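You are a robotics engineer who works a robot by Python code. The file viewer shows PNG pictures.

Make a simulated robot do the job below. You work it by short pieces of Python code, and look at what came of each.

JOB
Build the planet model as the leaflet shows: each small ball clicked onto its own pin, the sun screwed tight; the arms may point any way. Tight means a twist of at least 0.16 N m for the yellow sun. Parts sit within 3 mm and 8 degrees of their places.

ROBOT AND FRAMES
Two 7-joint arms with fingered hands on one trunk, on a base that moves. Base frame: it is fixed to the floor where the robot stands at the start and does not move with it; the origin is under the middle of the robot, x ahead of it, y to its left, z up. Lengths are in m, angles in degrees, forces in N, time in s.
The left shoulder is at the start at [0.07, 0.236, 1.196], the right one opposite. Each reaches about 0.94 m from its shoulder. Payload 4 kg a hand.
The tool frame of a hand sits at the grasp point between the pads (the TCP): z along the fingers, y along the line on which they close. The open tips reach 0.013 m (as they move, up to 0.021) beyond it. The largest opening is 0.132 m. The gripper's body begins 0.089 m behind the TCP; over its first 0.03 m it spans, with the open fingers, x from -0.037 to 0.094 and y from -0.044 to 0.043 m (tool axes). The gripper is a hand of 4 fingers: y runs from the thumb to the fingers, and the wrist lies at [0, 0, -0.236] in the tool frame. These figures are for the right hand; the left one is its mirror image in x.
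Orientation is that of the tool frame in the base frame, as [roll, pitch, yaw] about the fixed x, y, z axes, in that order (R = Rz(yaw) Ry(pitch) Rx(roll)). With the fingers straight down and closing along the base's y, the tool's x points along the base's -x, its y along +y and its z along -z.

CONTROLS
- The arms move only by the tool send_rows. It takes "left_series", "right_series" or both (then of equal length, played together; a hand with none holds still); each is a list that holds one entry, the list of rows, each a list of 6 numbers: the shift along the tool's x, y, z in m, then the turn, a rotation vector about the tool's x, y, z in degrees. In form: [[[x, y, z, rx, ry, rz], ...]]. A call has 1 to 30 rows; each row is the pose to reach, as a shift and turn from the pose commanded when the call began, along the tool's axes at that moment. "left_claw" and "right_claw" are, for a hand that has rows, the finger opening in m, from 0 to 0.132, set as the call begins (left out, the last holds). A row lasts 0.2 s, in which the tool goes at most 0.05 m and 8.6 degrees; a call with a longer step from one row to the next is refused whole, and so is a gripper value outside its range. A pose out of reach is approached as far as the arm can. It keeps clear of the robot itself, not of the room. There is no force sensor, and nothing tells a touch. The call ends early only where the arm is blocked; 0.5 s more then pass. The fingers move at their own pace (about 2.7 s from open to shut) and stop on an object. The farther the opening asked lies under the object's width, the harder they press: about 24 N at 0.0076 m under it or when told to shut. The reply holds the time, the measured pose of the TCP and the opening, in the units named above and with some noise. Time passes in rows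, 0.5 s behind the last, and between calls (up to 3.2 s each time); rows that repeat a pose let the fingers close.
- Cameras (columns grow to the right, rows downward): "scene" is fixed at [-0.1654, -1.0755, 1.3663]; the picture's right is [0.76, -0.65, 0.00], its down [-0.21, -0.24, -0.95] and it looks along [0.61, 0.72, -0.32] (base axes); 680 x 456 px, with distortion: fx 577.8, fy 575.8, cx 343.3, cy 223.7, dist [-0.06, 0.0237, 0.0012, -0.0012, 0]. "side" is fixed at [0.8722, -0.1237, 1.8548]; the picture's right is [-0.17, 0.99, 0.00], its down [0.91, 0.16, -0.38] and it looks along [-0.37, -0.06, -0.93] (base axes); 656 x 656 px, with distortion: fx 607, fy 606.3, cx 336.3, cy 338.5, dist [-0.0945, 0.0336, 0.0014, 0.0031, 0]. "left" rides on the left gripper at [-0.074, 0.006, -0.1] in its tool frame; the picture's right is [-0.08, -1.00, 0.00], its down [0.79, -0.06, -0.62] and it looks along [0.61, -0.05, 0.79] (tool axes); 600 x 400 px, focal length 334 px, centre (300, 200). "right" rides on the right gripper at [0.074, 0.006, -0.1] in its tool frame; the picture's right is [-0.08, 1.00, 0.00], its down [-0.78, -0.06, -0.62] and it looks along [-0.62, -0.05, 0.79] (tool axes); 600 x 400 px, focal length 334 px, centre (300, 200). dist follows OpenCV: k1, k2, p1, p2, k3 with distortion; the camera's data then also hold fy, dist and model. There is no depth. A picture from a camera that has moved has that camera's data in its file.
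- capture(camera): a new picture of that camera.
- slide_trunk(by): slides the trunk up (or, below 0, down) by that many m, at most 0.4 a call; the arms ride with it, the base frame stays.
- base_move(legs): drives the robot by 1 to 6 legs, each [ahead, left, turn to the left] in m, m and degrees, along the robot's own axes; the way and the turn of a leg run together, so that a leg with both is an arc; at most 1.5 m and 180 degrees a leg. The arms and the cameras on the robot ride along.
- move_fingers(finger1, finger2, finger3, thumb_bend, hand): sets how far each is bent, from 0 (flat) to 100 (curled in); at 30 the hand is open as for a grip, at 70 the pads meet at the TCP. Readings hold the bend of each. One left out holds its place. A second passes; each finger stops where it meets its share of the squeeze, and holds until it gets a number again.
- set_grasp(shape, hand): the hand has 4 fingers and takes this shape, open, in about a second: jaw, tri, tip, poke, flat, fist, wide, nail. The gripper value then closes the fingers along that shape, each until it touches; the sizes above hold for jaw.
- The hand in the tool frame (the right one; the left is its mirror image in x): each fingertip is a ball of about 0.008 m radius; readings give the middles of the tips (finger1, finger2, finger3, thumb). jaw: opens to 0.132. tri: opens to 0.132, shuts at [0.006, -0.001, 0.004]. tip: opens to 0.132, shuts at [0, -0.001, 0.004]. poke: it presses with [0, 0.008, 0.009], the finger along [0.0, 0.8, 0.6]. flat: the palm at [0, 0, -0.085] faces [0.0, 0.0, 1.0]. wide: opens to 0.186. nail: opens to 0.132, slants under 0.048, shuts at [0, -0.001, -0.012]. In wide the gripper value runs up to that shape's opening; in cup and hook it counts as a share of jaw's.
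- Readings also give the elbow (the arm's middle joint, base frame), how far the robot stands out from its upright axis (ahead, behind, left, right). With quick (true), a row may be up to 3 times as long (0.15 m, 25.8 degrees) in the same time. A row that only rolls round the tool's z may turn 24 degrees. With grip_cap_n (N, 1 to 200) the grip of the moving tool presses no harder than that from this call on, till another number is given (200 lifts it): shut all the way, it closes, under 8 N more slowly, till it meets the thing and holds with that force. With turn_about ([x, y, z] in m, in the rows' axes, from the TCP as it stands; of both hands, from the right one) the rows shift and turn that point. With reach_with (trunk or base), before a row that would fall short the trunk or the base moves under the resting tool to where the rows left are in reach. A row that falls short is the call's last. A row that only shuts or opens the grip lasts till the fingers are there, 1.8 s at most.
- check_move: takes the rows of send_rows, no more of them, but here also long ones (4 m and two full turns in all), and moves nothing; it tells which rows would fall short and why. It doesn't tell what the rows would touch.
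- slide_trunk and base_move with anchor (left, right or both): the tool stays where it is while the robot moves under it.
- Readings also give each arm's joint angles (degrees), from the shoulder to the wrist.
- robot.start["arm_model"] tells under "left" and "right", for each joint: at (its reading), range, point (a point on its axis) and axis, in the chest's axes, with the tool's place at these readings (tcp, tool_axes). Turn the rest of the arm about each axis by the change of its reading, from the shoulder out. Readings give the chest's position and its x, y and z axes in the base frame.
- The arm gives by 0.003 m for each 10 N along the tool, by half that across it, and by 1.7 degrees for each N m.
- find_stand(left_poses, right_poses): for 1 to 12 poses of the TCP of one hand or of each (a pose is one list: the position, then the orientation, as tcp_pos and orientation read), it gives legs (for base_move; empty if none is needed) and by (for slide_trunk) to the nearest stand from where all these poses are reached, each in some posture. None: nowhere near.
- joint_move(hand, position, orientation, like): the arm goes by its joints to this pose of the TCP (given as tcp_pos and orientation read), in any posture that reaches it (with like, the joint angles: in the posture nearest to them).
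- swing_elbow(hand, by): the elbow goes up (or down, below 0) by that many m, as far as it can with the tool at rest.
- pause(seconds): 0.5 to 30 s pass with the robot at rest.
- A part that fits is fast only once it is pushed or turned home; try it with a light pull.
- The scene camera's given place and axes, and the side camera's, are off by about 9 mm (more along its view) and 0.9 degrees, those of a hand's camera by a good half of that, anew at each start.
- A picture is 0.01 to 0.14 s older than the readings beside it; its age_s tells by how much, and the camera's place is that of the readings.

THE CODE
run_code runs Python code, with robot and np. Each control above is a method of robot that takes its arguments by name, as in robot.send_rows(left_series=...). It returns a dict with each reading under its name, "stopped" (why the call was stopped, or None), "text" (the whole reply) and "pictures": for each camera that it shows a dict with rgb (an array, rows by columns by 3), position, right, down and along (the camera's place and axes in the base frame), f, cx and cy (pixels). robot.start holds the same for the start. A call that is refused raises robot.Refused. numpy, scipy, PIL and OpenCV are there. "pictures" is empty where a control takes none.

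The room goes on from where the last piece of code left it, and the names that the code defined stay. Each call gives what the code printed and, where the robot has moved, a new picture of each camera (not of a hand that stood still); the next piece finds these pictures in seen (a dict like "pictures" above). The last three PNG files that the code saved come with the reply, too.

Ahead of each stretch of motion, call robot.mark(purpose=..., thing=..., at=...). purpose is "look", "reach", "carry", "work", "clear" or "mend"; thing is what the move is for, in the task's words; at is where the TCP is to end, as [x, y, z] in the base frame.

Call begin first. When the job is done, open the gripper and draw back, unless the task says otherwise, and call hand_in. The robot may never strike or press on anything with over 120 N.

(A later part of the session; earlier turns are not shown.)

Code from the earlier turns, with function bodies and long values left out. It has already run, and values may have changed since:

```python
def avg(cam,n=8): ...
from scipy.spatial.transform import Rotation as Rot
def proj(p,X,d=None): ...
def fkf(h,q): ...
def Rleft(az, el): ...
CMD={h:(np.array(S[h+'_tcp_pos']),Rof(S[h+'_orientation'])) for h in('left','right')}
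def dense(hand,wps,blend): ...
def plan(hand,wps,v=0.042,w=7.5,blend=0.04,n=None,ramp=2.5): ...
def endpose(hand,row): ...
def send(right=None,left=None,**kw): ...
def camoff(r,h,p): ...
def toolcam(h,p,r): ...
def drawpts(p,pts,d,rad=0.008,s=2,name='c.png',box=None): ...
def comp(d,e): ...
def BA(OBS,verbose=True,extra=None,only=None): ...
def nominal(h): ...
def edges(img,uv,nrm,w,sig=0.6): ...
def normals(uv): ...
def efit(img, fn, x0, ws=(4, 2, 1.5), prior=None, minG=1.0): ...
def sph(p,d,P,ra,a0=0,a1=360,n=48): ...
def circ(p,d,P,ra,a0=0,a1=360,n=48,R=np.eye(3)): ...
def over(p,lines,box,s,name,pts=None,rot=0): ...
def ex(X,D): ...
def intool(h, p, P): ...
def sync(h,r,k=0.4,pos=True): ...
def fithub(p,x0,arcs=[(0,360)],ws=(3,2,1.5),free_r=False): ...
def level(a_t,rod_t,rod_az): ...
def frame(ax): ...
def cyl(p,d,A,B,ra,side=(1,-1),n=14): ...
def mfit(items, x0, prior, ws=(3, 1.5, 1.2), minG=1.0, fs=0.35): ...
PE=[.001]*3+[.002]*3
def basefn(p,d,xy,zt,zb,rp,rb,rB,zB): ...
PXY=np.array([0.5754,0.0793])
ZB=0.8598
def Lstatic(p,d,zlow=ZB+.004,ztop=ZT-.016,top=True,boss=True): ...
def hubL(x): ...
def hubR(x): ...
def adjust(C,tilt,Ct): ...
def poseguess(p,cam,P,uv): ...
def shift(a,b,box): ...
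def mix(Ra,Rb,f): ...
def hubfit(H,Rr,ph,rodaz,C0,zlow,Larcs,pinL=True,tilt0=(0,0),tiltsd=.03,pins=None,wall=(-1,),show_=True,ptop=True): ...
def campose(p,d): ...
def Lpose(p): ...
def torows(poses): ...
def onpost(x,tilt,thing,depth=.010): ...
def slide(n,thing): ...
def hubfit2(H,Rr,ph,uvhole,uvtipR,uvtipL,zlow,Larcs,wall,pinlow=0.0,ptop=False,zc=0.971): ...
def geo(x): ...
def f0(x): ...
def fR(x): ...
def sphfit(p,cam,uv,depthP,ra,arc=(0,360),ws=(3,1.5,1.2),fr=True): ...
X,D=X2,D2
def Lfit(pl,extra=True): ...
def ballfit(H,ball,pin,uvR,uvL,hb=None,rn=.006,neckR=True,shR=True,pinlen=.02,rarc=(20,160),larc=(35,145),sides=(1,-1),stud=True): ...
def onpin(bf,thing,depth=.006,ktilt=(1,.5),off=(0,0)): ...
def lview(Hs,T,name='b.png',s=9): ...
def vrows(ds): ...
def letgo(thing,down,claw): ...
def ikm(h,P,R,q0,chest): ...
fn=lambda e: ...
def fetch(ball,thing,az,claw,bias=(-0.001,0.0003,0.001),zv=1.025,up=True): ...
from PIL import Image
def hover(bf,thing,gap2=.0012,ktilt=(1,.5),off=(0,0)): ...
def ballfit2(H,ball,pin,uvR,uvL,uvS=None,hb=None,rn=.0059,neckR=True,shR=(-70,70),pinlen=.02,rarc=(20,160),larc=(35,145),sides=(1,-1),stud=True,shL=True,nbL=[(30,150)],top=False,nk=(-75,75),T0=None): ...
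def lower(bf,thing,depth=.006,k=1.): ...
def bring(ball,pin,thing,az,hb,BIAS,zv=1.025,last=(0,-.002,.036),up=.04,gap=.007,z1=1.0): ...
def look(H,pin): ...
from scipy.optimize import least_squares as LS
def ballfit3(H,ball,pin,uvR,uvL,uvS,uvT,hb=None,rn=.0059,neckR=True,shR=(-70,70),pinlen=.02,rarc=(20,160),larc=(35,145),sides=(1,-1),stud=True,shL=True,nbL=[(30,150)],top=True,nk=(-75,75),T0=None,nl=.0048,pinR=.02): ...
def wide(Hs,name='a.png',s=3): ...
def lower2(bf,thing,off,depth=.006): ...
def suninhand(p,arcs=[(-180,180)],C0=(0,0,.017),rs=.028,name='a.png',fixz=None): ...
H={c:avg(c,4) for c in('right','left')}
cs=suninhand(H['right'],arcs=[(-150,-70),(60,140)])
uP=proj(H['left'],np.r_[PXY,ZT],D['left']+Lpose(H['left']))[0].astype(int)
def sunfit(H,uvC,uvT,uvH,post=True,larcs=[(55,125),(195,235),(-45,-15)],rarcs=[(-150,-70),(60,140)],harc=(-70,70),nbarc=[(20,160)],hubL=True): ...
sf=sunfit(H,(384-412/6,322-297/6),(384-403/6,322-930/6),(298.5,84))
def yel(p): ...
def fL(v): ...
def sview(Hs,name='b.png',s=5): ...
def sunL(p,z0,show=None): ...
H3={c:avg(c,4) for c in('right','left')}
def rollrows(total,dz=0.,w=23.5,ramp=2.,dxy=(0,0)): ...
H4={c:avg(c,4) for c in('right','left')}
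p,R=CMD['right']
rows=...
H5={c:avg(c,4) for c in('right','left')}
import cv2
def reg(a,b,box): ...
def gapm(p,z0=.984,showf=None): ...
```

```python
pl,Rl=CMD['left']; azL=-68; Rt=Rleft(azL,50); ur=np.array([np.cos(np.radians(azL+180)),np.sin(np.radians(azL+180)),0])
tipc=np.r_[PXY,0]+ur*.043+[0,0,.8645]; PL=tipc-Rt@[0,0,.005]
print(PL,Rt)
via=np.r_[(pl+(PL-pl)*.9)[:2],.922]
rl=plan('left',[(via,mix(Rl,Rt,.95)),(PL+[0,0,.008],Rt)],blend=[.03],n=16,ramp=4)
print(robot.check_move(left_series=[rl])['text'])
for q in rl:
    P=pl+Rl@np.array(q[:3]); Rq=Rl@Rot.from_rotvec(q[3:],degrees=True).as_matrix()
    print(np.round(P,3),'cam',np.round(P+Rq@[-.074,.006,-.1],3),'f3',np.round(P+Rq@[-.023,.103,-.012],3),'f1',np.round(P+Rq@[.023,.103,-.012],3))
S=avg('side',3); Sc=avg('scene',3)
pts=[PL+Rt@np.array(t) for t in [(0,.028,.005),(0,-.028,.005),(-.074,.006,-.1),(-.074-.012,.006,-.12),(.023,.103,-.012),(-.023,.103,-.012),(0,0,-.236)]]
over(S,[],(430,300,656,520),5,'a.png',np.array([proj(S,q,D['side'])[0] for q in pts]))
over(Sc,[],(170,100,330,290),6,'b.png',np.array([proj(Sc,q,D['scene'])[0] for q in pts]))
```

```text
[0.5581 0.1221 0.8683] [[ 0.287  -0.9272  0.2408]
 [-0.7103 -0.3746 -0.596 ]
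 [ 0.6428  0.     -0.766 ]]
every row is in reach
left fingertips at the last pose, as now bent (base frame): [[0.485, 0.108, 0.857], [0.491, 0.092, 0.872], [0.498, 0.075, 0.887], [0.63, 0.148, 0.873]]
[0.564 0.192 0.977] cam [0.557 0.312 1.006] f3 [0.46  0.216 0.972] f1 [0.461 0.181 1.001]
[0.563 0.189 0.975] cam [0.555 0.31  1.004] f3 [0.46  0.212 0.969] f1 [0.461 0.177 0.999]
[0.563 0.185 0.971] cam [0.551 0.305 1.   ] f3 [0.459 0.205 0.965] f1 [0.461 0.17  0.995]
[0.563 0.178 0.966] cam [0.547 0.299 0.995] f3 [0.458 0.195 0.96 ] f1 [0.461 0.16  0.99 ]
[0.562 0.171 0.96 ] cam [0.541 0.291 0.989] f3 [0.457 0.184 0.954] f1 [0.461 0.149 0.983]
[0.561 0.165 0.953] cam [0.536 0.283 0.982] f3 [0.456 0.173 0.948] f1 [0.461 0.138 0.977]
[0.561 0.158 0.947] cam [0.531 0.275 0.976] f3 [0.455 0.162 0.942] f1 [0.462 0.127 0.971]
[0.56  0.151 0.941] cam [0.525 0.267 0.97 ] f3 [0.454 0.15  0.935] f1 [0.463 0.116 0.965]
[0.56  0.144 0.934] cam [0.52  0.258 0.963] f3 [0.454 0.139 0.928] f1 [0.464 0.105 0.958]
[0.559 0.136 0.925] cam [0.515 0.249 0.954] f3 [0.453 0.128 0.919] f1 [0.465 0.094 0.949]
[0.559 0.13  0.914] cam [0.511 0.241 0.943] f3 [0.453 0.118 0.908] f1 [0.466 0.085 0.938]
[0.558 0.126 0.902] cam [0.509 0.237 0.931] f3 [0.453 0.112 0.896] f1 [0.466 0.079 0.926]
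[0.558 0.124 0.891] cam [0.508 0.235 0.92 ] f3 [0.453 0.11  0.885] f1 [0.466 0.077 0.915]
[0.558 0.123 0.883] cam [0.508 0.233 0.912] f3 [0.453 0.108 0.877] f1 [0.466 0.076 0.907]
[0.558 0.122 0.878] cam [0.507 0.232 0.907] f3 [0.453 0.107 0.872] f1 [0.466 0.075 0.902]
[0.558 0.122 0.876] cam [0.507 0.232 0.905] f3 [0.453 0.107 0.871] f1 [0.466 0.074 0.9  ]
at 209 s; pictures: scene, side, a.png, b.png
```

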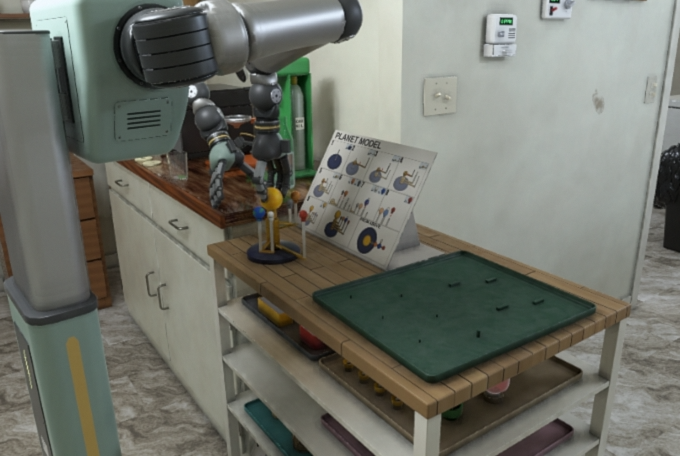

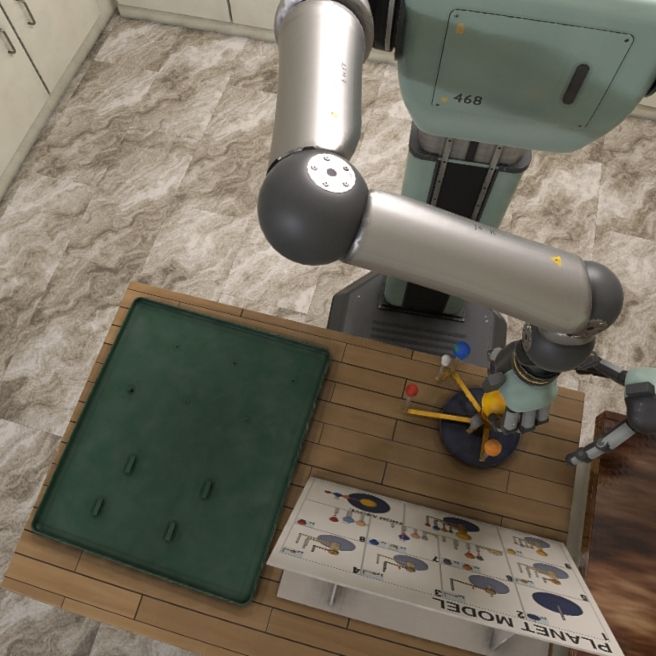

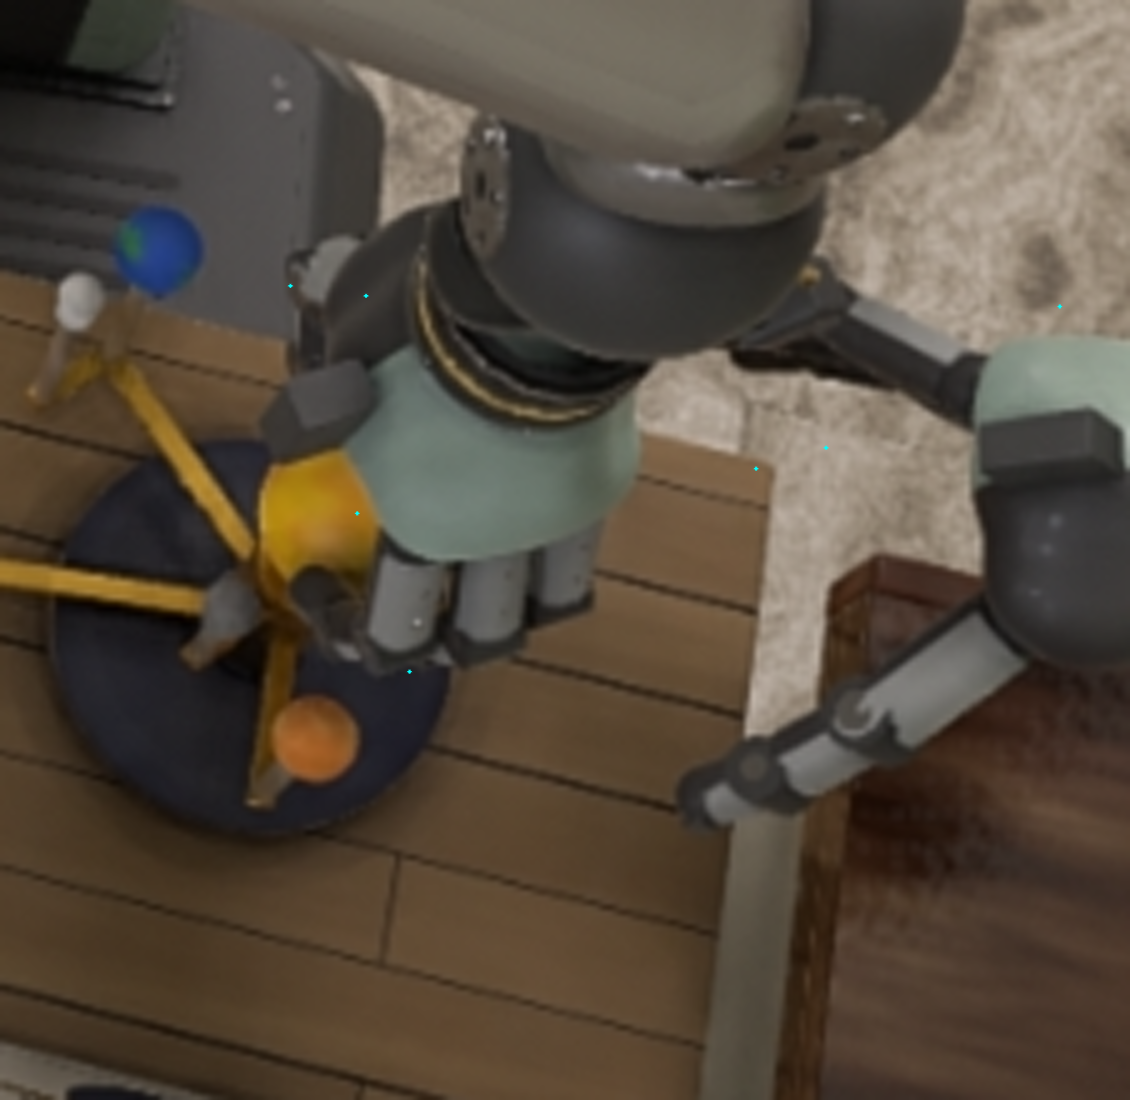

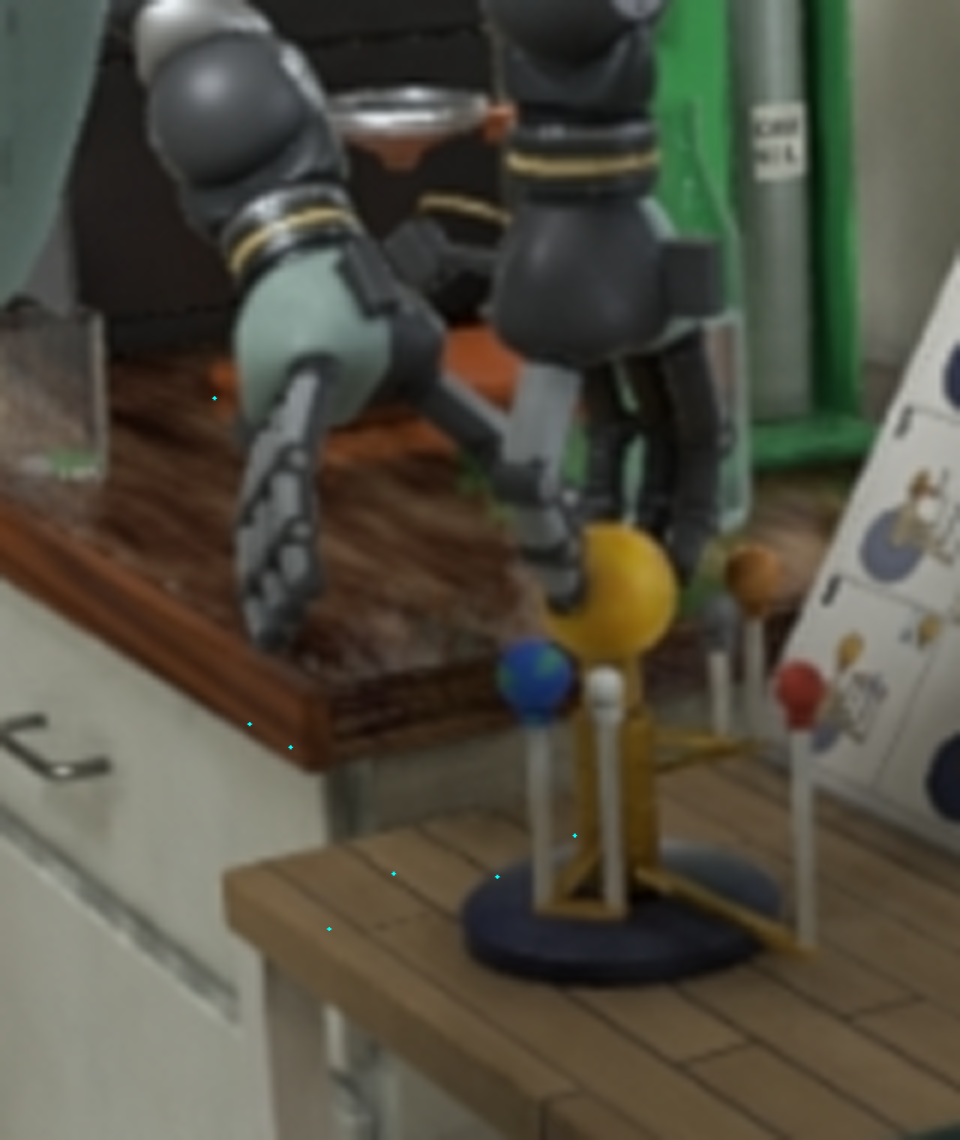

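```python
azL=-62; Rt=Rleft(azL,50); ur=np.array([np.cos(np.radians(azL+180)),np.sin(np.radians(azL+180)),0])
tipc=np.r_[PXY,0]+ur*.043+[0,0,.8645]; PL=tipc-Rt@[0,0,.005]
via=np.r_[(pl+(PL-pl)*.9)[:2],.922]
def backrows(total,dz,lift=.008,dxy=(0,0)):
    rr=rollrows(-total); n=len(rr)+1; p,R=CMD['right']; out=[]
    for k in range(n):
        up=dz*min(1,(k+1)/2)+lift*min(1,(k+1)/3,(n-1-k)/3)
        d=R.T@np.array([dxy[0]*(k+1)/n,dxy[1]*(k+1)/n,up]); out.append([float(a) for a in d]+[0.,0.,0. if k==0 else rr[k-1][5]])
    return out
rr=backrows(326,.0035,lift=.005)
rl=plan('left',[(via,mix(Rl,Rt,.95)),(PL+[0,0,.009],Rt)],blend=[.03],n=len(rr),ramp=4)
t=robot.check_move(left_series=[rl],right_series=[rr])['text']; print(len(rr),t); assert t.startswith('every')
robot.mark(purpose='reach',thing='base',at=(PL+[0,0,.009]).tolist())
r=robot.set_grasp(shape='tip',hand='left')
r=send(rr,rl,right_claw=.058,left_claw=.04)
K={c:avg(c,4) for c in('right','left')}
cs3=suninhand(K['right'],C0=(0,0,.0175),arcs=[(-170,-60),(50,150)])
Image.fromarray(np.asarray(K['left']['rgb']).astype(np.uint8)[::-1,::-1]).resize((1200,800),Image.BICUBIC).save('b.png')
```

```text
17 every row is in reach
left fingertips at the last pose, as now bent (base frame): [[0.482, 0.098, 0.858], [0.49, 0.083, 0.873], [0.499, 0.067, 0.888], [0.623, 0.153, 0.874]]
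right fingertips at the last pose, as now bent (base frame): [[0.601, 0.097, 0.998], [0.606, 0.073, 0.999], [0.592, 0.052, 0.998], [0.544, 0.082, 0.999]]
t 213.3 stopped None
right [0.5745 0.0767 1.004 ] [-180.0, 0.3, 81.9] err mm [ 0.9 -1.8  0.3] deg [-0.3   0.04 -0.1 ] w 0.0572 bend [53.0, 52.0, 53.0, 53.0]
   q [116.7, -10.1, -126.4, 101.6, -45.3, 18.3, -151.7] tips [[0.0236, 0.0363, 0.0062], [0.0005, 0.0375, 0.0056], [-0.0228, 0.037, 0.0046], [-0.0004, -0.0393, 0.0041]]
left [0.5551 0.1208 0.8769] [179.9, -40.1, -62.1] err mm [ 1.4  0.7 -0.4] deg [-0.12  0.02 -0.16] w 0.04 bend [4.0, 58.0, 4.0, 58.0]
   q [66.5, 62.0, -117.0, 122.2, -9.9, -18.5, -30.0] tips [[-0.0225, 0.0993, -0.0084], [0.0, 0.0278, 0.0054], [0.0225, 0.0988, -0.0091], [0.0001, -0.0298, 0.0043]]
   chest [0.1553, 0.0031, 1.3584] [0.1516, -0.0019, -0.0]
sun in tool mm [ 0.42 -0.54 18.43] sd [0.16 0.11 0.24]
at 213 s; pictures: scene, right, left, side, a.png, b.png
```

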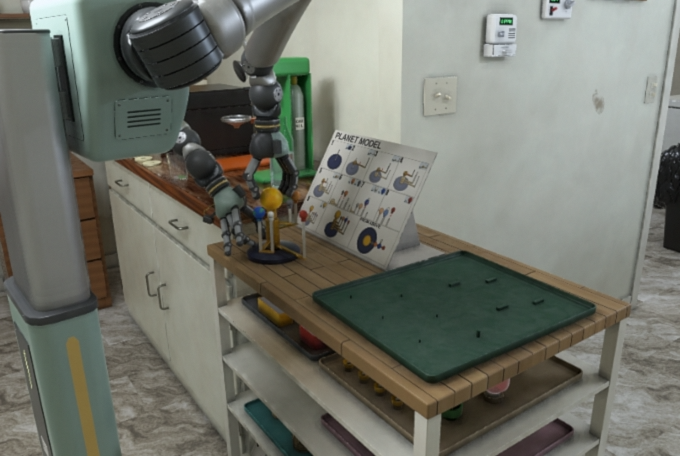

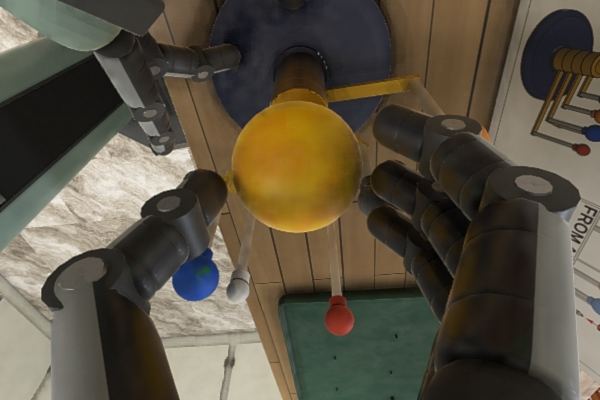

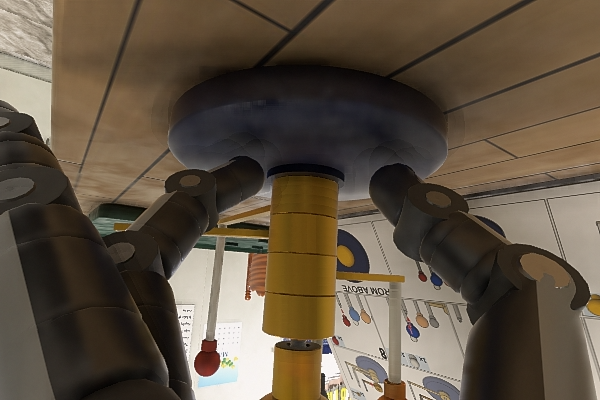

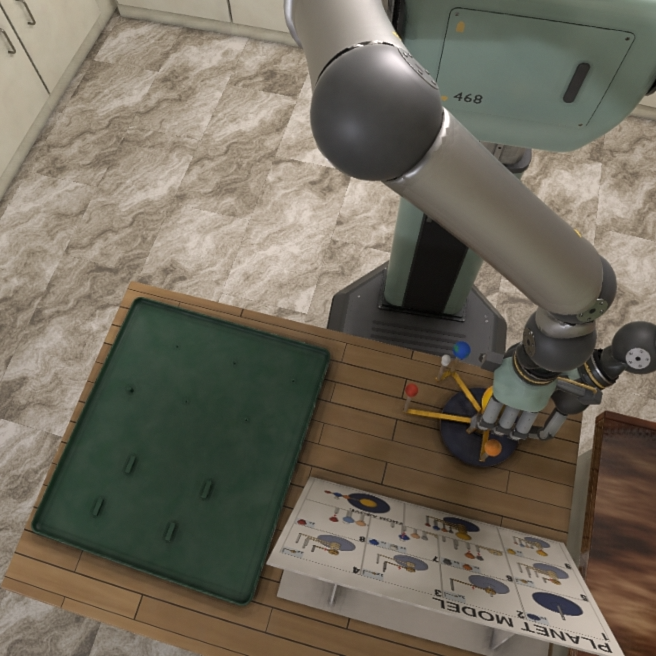

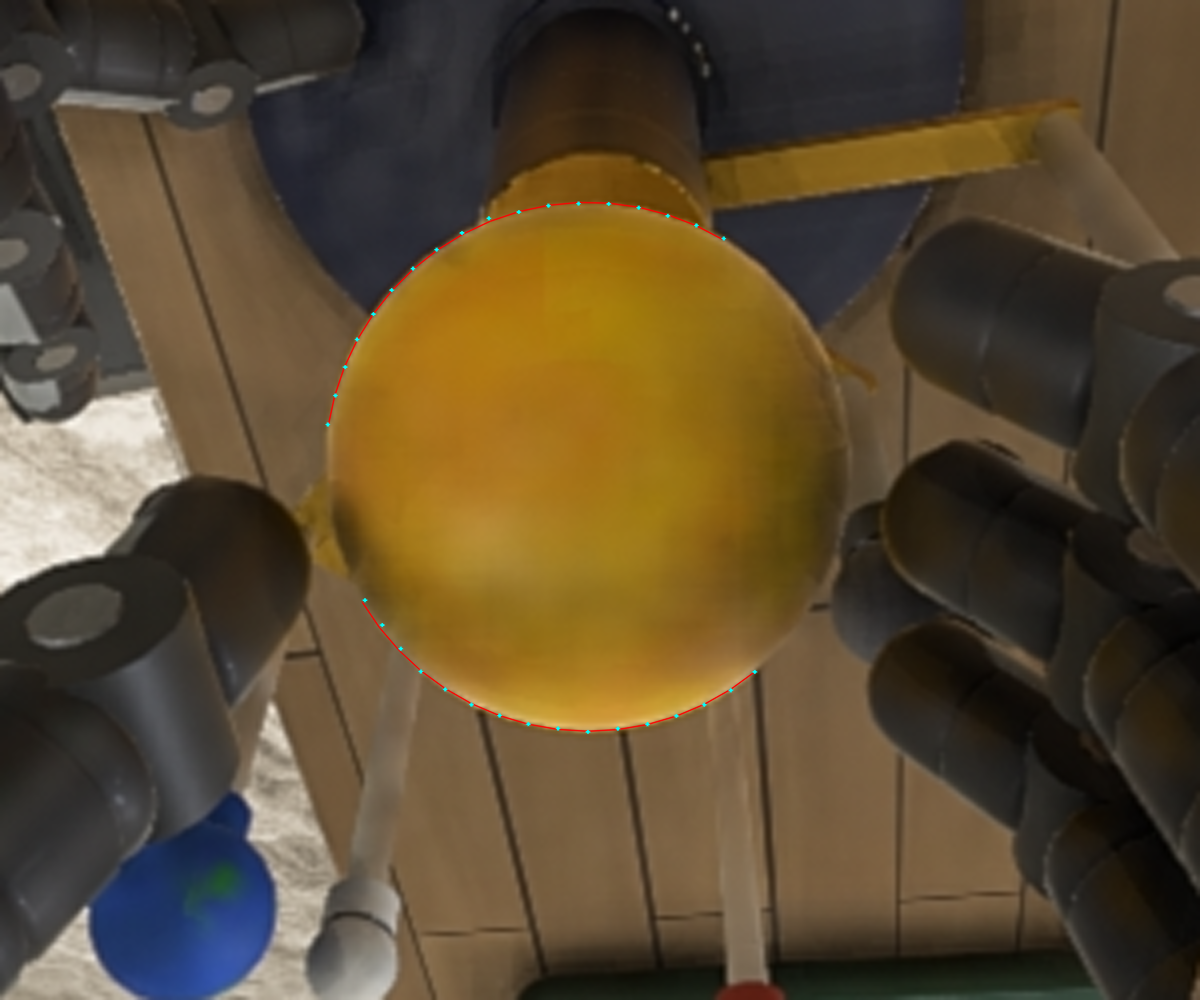

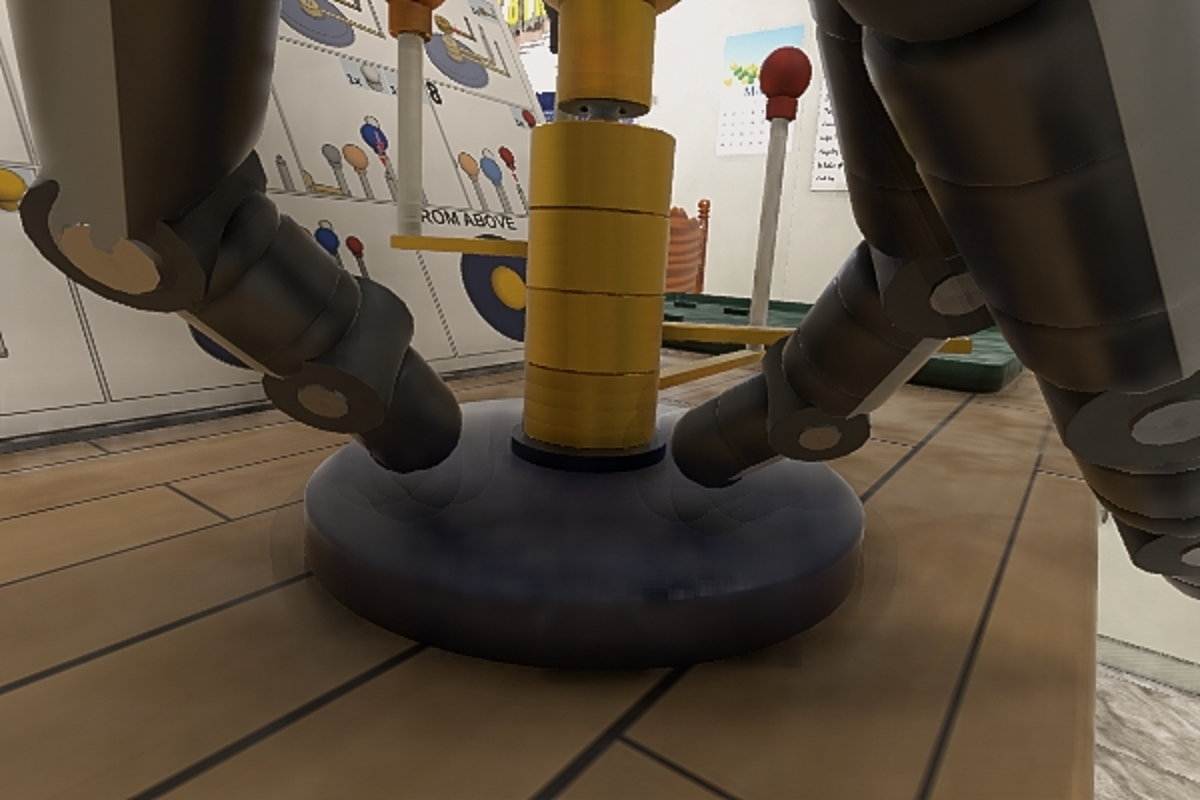

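```python
def Lfit2(p,e0=np.zeros(6),name='a.png'):
    caz=118; z=np.array([0,0,1.]); P=np.r_[PXY,0]
    def f(x):
        d=D['left']+x[:6]
        L=cyl(p,d,P+z*.864,P+z*.929,.0168,n=24)+[circ(p,d,P+z*(ZB+.018*k),.0168,caz-60,caz+60,12) for k in (1,2,3,4)]
        L+=[circ(p,d,P+z*x[6],.0675,caz-60,caz+60,24)]+cyl(p,d,P+z*.842,P+z*.848,.0675,n=4)
        return L
    x,sd,E=mfit([(p,f)],np.r_[e0,.84],np.array(PE+[.001])*np.r_[[2]*6,1],ws=(6,3,1.5,1.2))
    if name: over(p,f(x),(150,50,470,400),3,name,E[0],2)
    return x
xL=Lfit2(K['left']); print(xL)
dL=D['left']+xL[:6]
for zz in (.849,.851,.853,.855):
    pass
L=[circ(K['left'],dL,np.r_[PXY,zz],rr_,0,360,80) for zz,rr_ in ((.85,.0675),(.853,.051),(.856,.02))]
over(K['left'],L,(150,50,470,220),4,'b.png',rot=2)
```

```text
[ 0.0013 -0.0015  0.0003  0.0012 -0.0001 -0.0043  0.8372]
at 213 s; pictures: a.png, b.png
```

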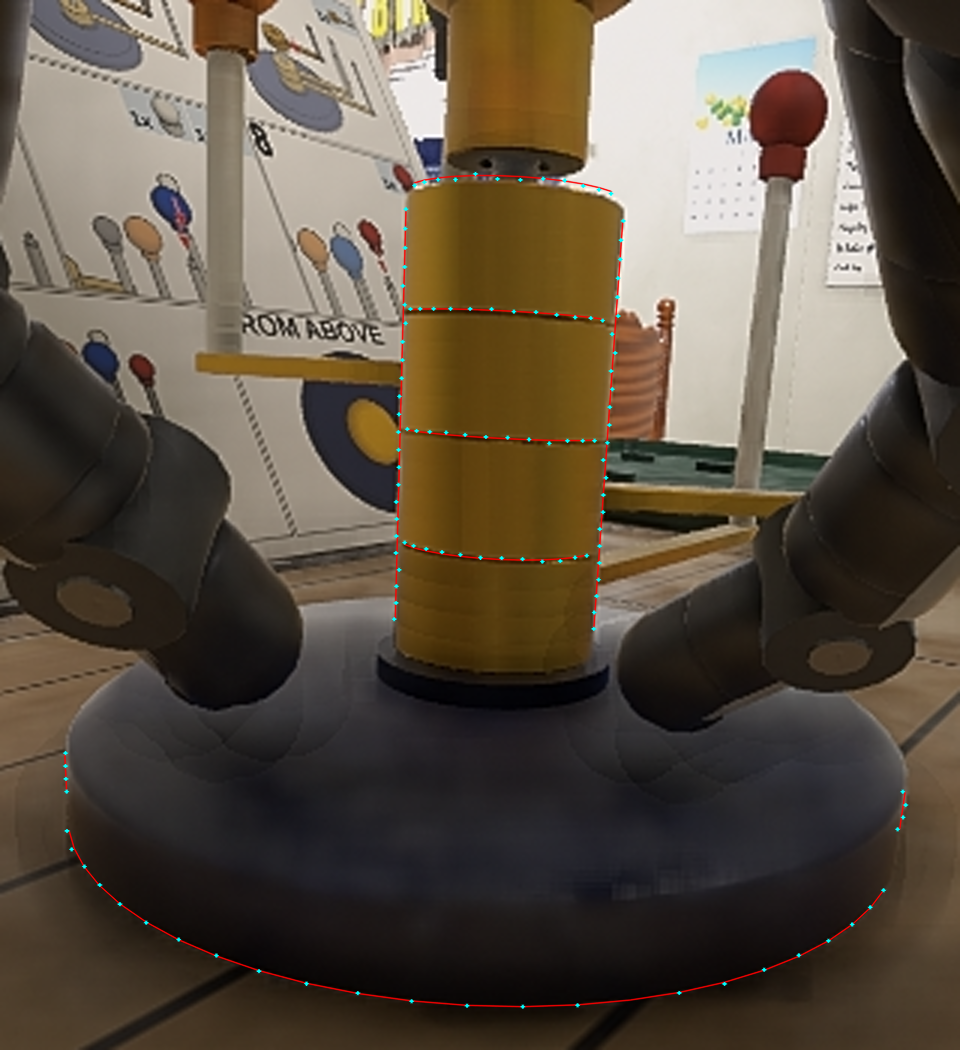

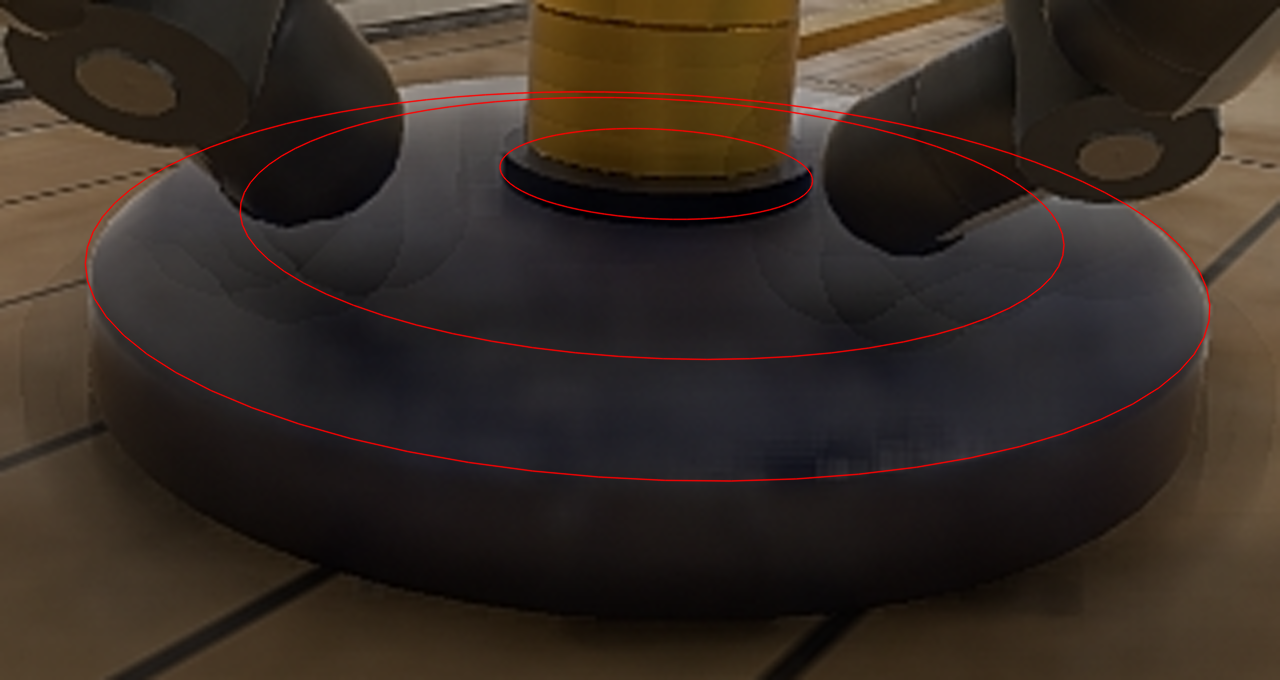

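```python
def lrows(ds):
    p,R=CMD['left']; return [[float(a) for a in np.r_[R.T@np.array([0,0,d]),0,0,0]] for d in ds]
p,R=CMD['left']; robot.mark(purpose='work',thing='base',at=(p-[0,0,.0105]).tolist())
r=send(None,lrows([-.004,-.007,-.009,-.0105]))
K1={c:avg(c,4) for c in('right','left')}
xL1=Lfit2(K1['left'],xL[:6]); 
c0=campose(K['left'],D['left']+xL[:6])[0]; c1=campose(K1['left'],D['left']+xL1[:6])[0]; print('camera moved mm',(c1-c0)*1000)
print('base in right cam moved px',reg(K['right'],K1['right'],(310,20,400,70)))
Image.fromarray(np.hstack([over(q['left'],[],(200,110,460,260),2.8 and 3,None,rot=2) for q in (K,K1)])).save('b.png')
```

```text
t 214.3 stopped None
left [0.5549 0.1203 0.8722] [-179.4, -40.5, -62.4] err mm [1.2 0.2 5.4] deg [-0.23 -0.64 -0.01] w 0.0407 bend [4.0, 58.0, 4.0, 58.0]
   q [65.4, 61.6, -117.0, 121.2, -8.4, -18.4, -31.3] tips [[-0.0225, 0.0993, -0.0084], [0.0, 0.0278, 0.0054], [0.0225, 0.0988, -0.0091], [0.0002, -0.0292, 0.0029]]
   chest [0.1535, 0.0023, 1.3593] [0.1516, -0.0019, -0.0]
camera moved mm [ 0.3433  0.3627 -6.3101]
base in right cam moved px [-0.0276  0.2602]
at 214 s; pictures: scene, left, side, a.png, b.png
```

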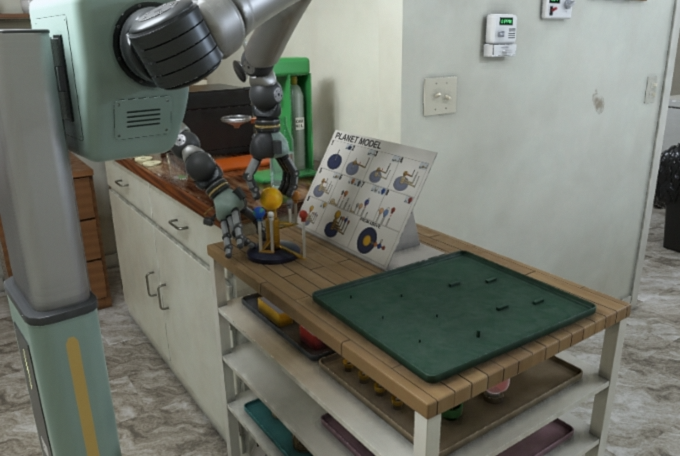

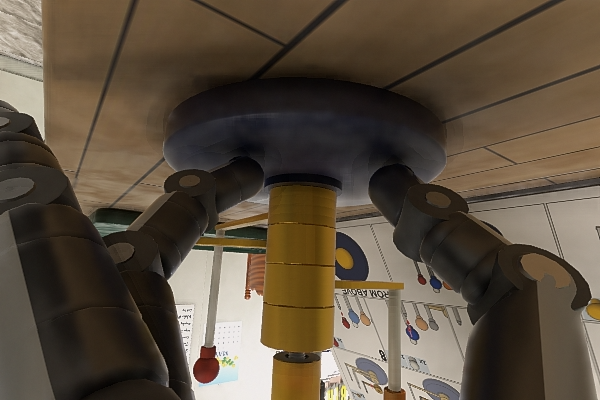

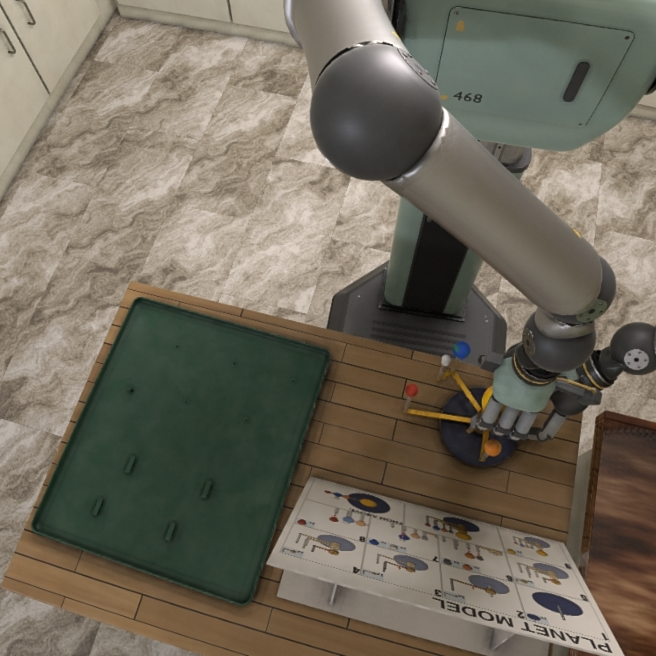

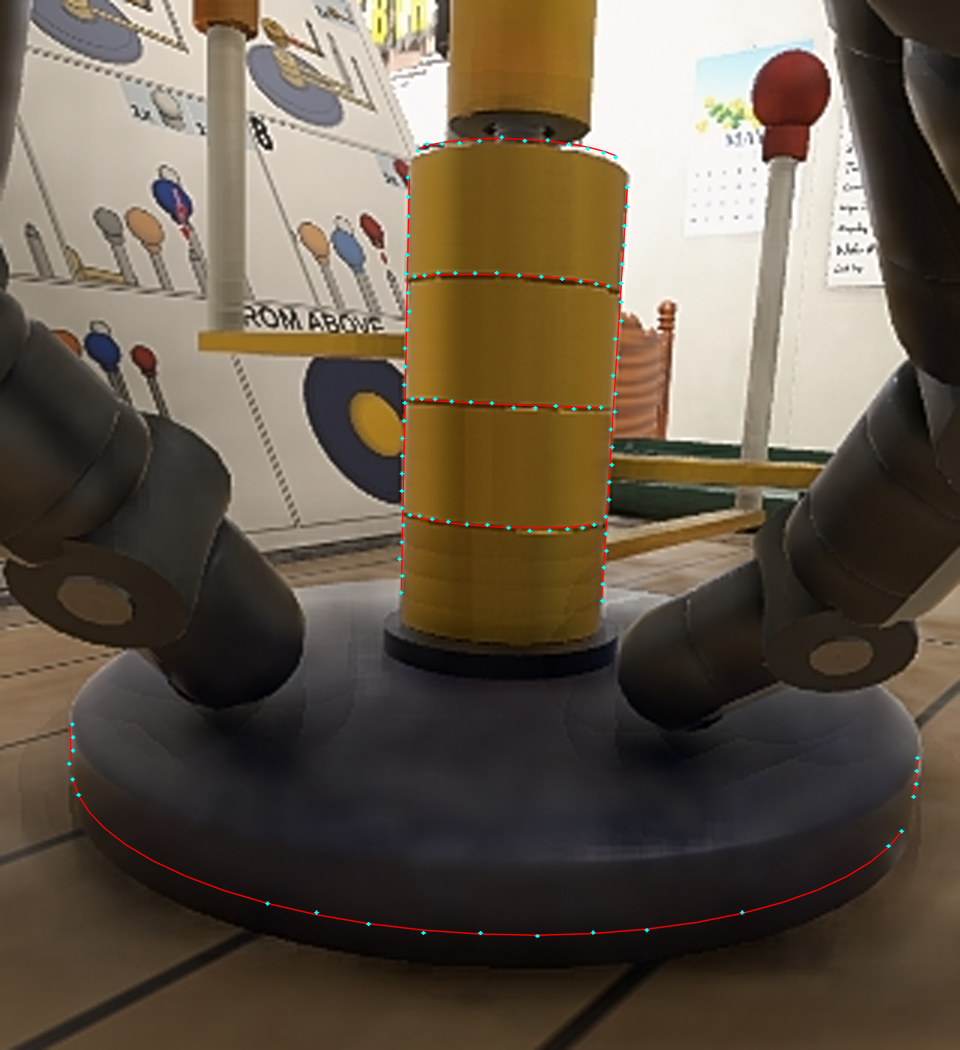

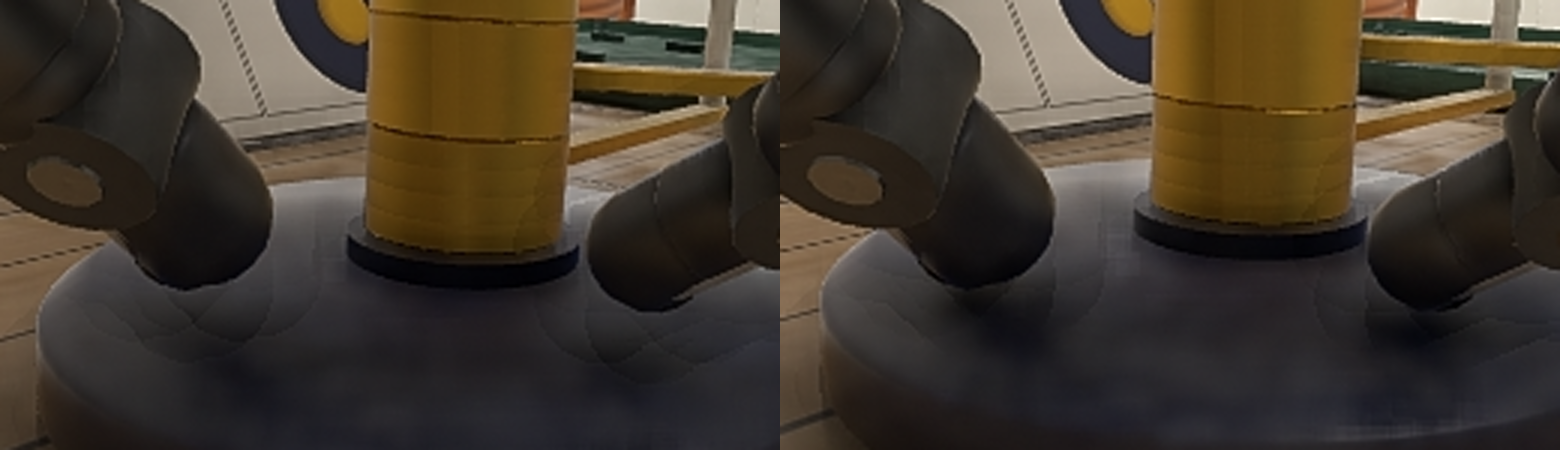

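```python
p,R=CMD['right']; robot.mark(purpose='reach',thing='yellow sun',at=p.tolist())
r=send([[.0007,-.0002,.0005,0,0,0]]*6,right_claw=0.0,grip_cap_n=6)
K2={c:avg(c,4) for c in('right','left')}
cs3=suninhand(K2['right'],C0=(0,0,.0175),arcs=[(-150,-70),(60,140)])
def gview(Ks,name='b.png',s=7):
    Image.fromarray(np.hstack([over(q['left'],[],(255,325,340,400),s,None,rot=2) for q in Ks])).save(name)
gview([K1,K2]); print(r['text'])
```

```text
t 216.3 stopped None
right [0.5751 0.0782 1.0032] [-179.9, 0.2, 81.7] err mm [ 1.6 -1.   0. ] deg [-0.18  0.13 -0.3 ] w 0.0395 bend [62.0, 56.0, 63.0, 56.0]
   q [116.5, -10.2, -126.5, 101.2, -45.3, 18.3, -151.6] tips [[0.0237, 0.0206, 0.0061], [0.0003, 0.0322, 0.005], [-0.0238, 0.0203, 0.0055], [-0.0005, -0.033, 0.003]]
   chest [0.1536, 0.0023, 1.3591] [0.1517, -0.0019, -0.0]
sun in tool mm [-0.52 -0.73 17.62] sd [0.18 0.15 0.27]
t: 216.3
left_tcp_pos: [0.5547, 0.1203, 0.8724]
left_orientation: [-179.4, -40.5, -62.4]
left_gripper_width: 0.0394
left_shape: tip
left_bend: [4.0, 58.0, 4.0, 58.0]
left_fingertips: [[-0.0225, 0.0993, -0.0084], [0.0, 0.0278, 0.0054], [0.0225, 0.0988, -0.0091], [-0.0001, -0.0293, 0.0033]]
left_joint angles: [65.5, 61.7, -117.0, 121.3, -8.4, -18.4, -31.3]
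left_elbow: [0.3873, 0.5271, 1.2686]
right_tcp_pos: [0.5751, 0.0782, 1.0032]
right_orientation: [-179.9, 0.2, 81.7]
right_gripper_width: 0.0395
right_shape: jaw
right_bend: [62.0, 56.0, 63.0, 56.0]
right_fingertips: [[0.0237, 0.0206, 0.0061], [0.0003, 0.0322, 0.005], [-0.0238, 0.0203, 0.0055], [-0.0005, -0.033, 0.003]]
right_joint angles: [116.5, -10.2, -126.5, 101.2, -45.3, 18.3, -151.6]
right_elbow: [0.5327, -0.1476, 1.4912]
right joints allow a turn about the tool's z of: [340.0, -30.0]
trunk travel left (down, up): [-0.839, 0.101]
robot x, y, heading: [0.1517, -0.0019, -0.0]
stands out: [0.491, 0.288, 0.608, 0.3]
chest position: [0.1536, 0.0023, 1.3591]
chest axes: [[1.0, -0.0015, -0.0021], [0.0015, 1.0, -0.0017], [0.0021, 0.0017, 1.0]]
at 216 s; pictures: scene, right, side, a.png, b.png
```

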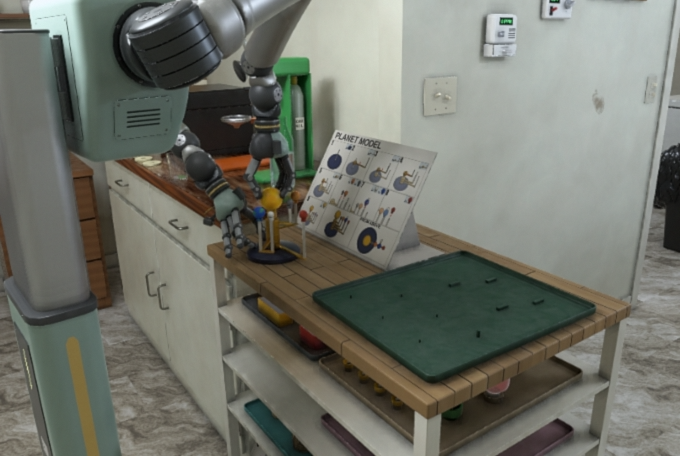

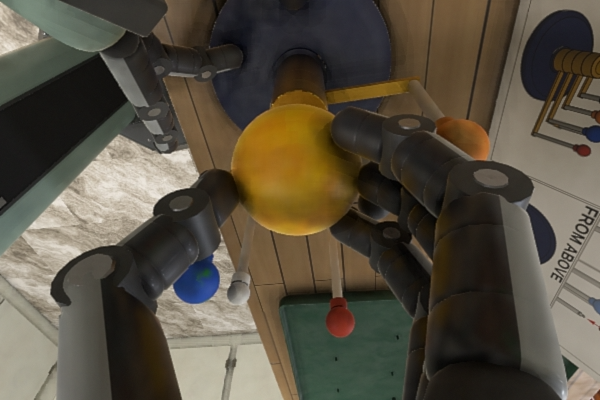

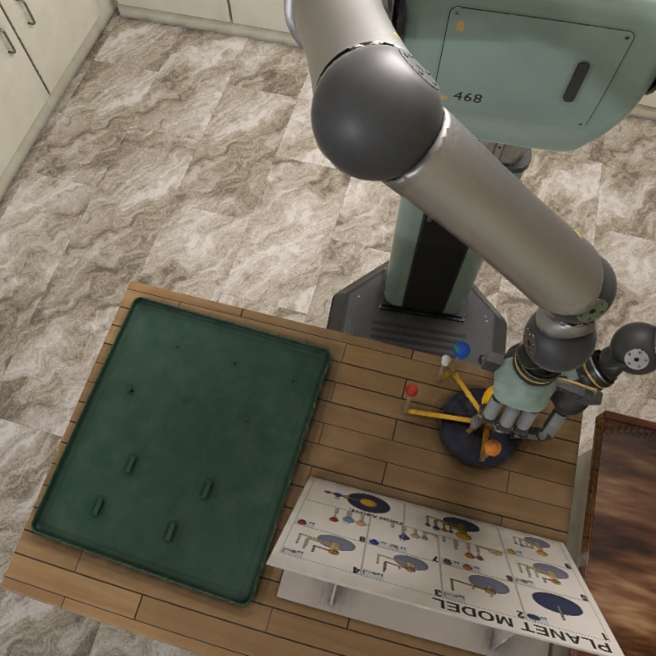

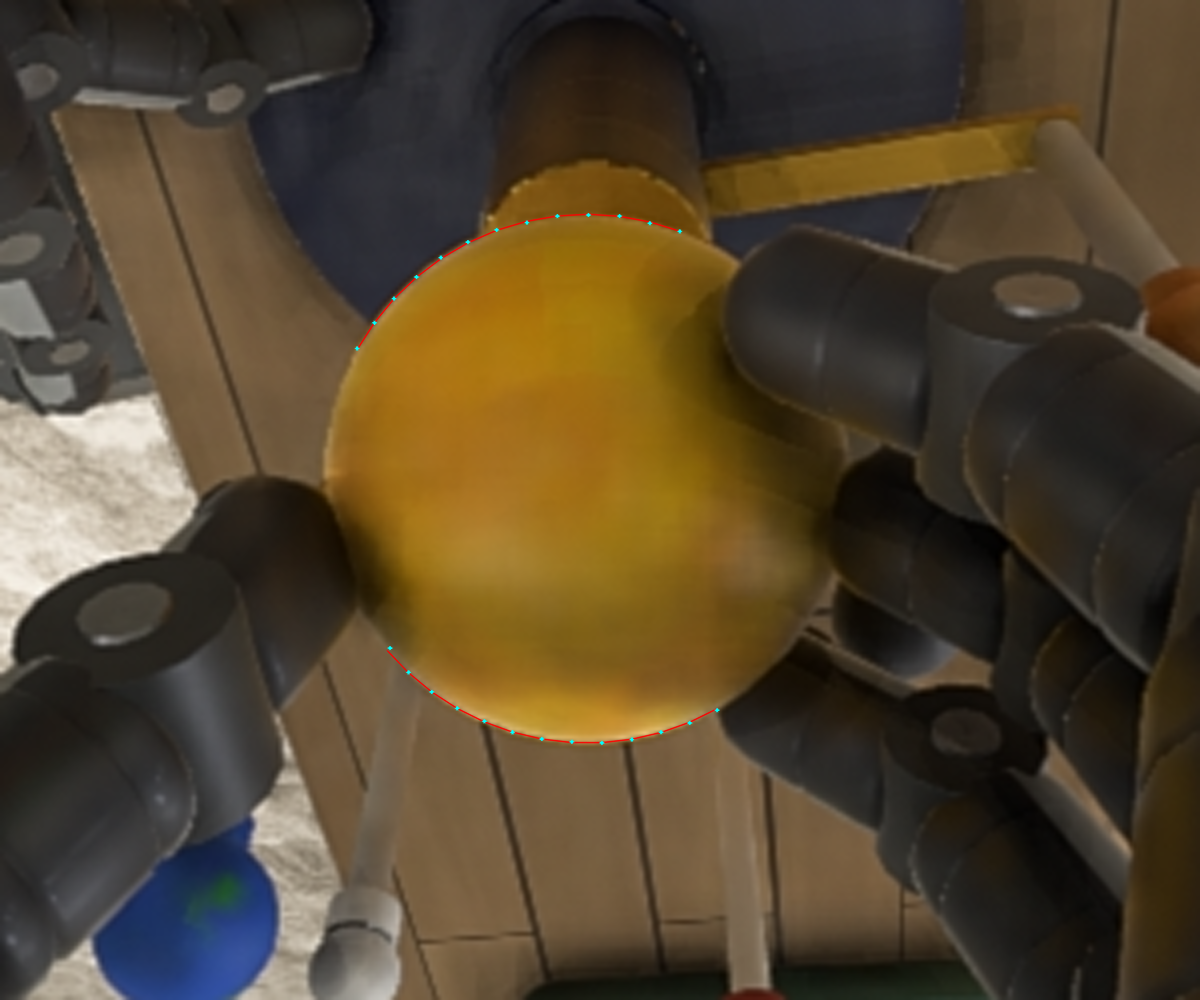

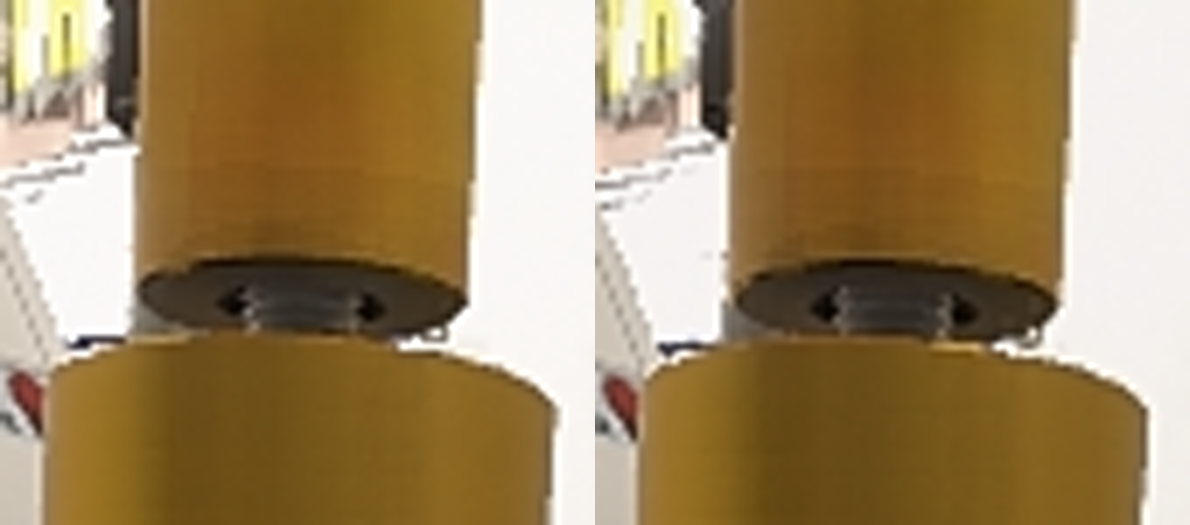

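```python
def neckgap(p):
    a=np.asarray(p['rgb'],float); out=[]
    from scipy.ndimage import gaussian_filter1d as gf
    prof=gf(a[335:385,291:303,0].mean(1)-.5*a[335:385,291:303,2].mean(1),.6); g=np.gradient(prof)
    def pk(i): 
        return i+335+(g[i-1]-g[i+1])/(2*(g[i-1]-2*g[i]+g[i+1]))
    i=8+np.argmin(g[8:26]); j=i+np.argmax(g[i:i+18]); return round(pk(i),2),round(pk(j),2),round(pk(j)-pk(i),2)
print(neckgap(K1['left']),neckgap(K2['left']))
p,R=CMD['right']; robot.mark(purpose='work',thing='yellow sun',at=(p-[0,0,.0015]).tolist())
r=send(rollrows(318,dz=.0015))
K3={c:avg(c,4) for c in('right','left')}
cs3=suninhand(K3['right'],C0=(0,0,.0175),arcs=[(-150,-70),(60,140)],name=None)
print(neckgap(K3['left'])); gview([K2,K3])
def tview(Ks,name='a.png',s=4):
    ims=[]
    for q in Ks:
        a=np.asarray(q['right']['rgb'],float)[95:245,222:372]; h=a[...,1]/(a[...,0]+1); h=cv2.GaussianBlur(h,(0,0),1.0)
        g=np.clip((h-.58)/.28,0,1)*255; ims.append(cv2.resize(g,None,fx=s,fy=s,interpolation=cv2.INTER_CUBIC).clip(0,255).astype(np.uint8))
    Image.fromarray(np.hstack(ims)).save(name)
tview([K2,K3])
```

```text
(np.float64(351.9), np.float64(362.85), np.float64(10.95)) (np.float64(351.45), np.float64(362.4), np.float64(10.95))
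t 219.9 stopped None
right [0.5746 0.0789 1.0016] [180.0, 0.3, 123.5] err mm [ 1.1 -0.3 -0.1] deg [-0.25 -0.17 -0.5 ] w 0.0391 bend [62.0, 57.0, 63.0, 56.0]
   q [98.6, -2.3, -107.5, 97.0, -71.4, 6.2, 155.4] tips [[0.0231, 0.022, 0.0048], [-0.0005, 0.0297, 0.0053], [-0.0238, 0.0203, 0.0055], [0.0, -0.0318, 0.0035]]
   chest [0.1541, 0.0015, 1.3606] [0.1516, -0.0019, -0.0]
sun in tool mm [-0.68 -0.85 17.6 ] sd [0.17 0.14 0.26]
(np.float64(352.17), np.float64(360.47), np.float64(8.3))
at 220 s; pictures: scene, right, side, b.png, a.png
```

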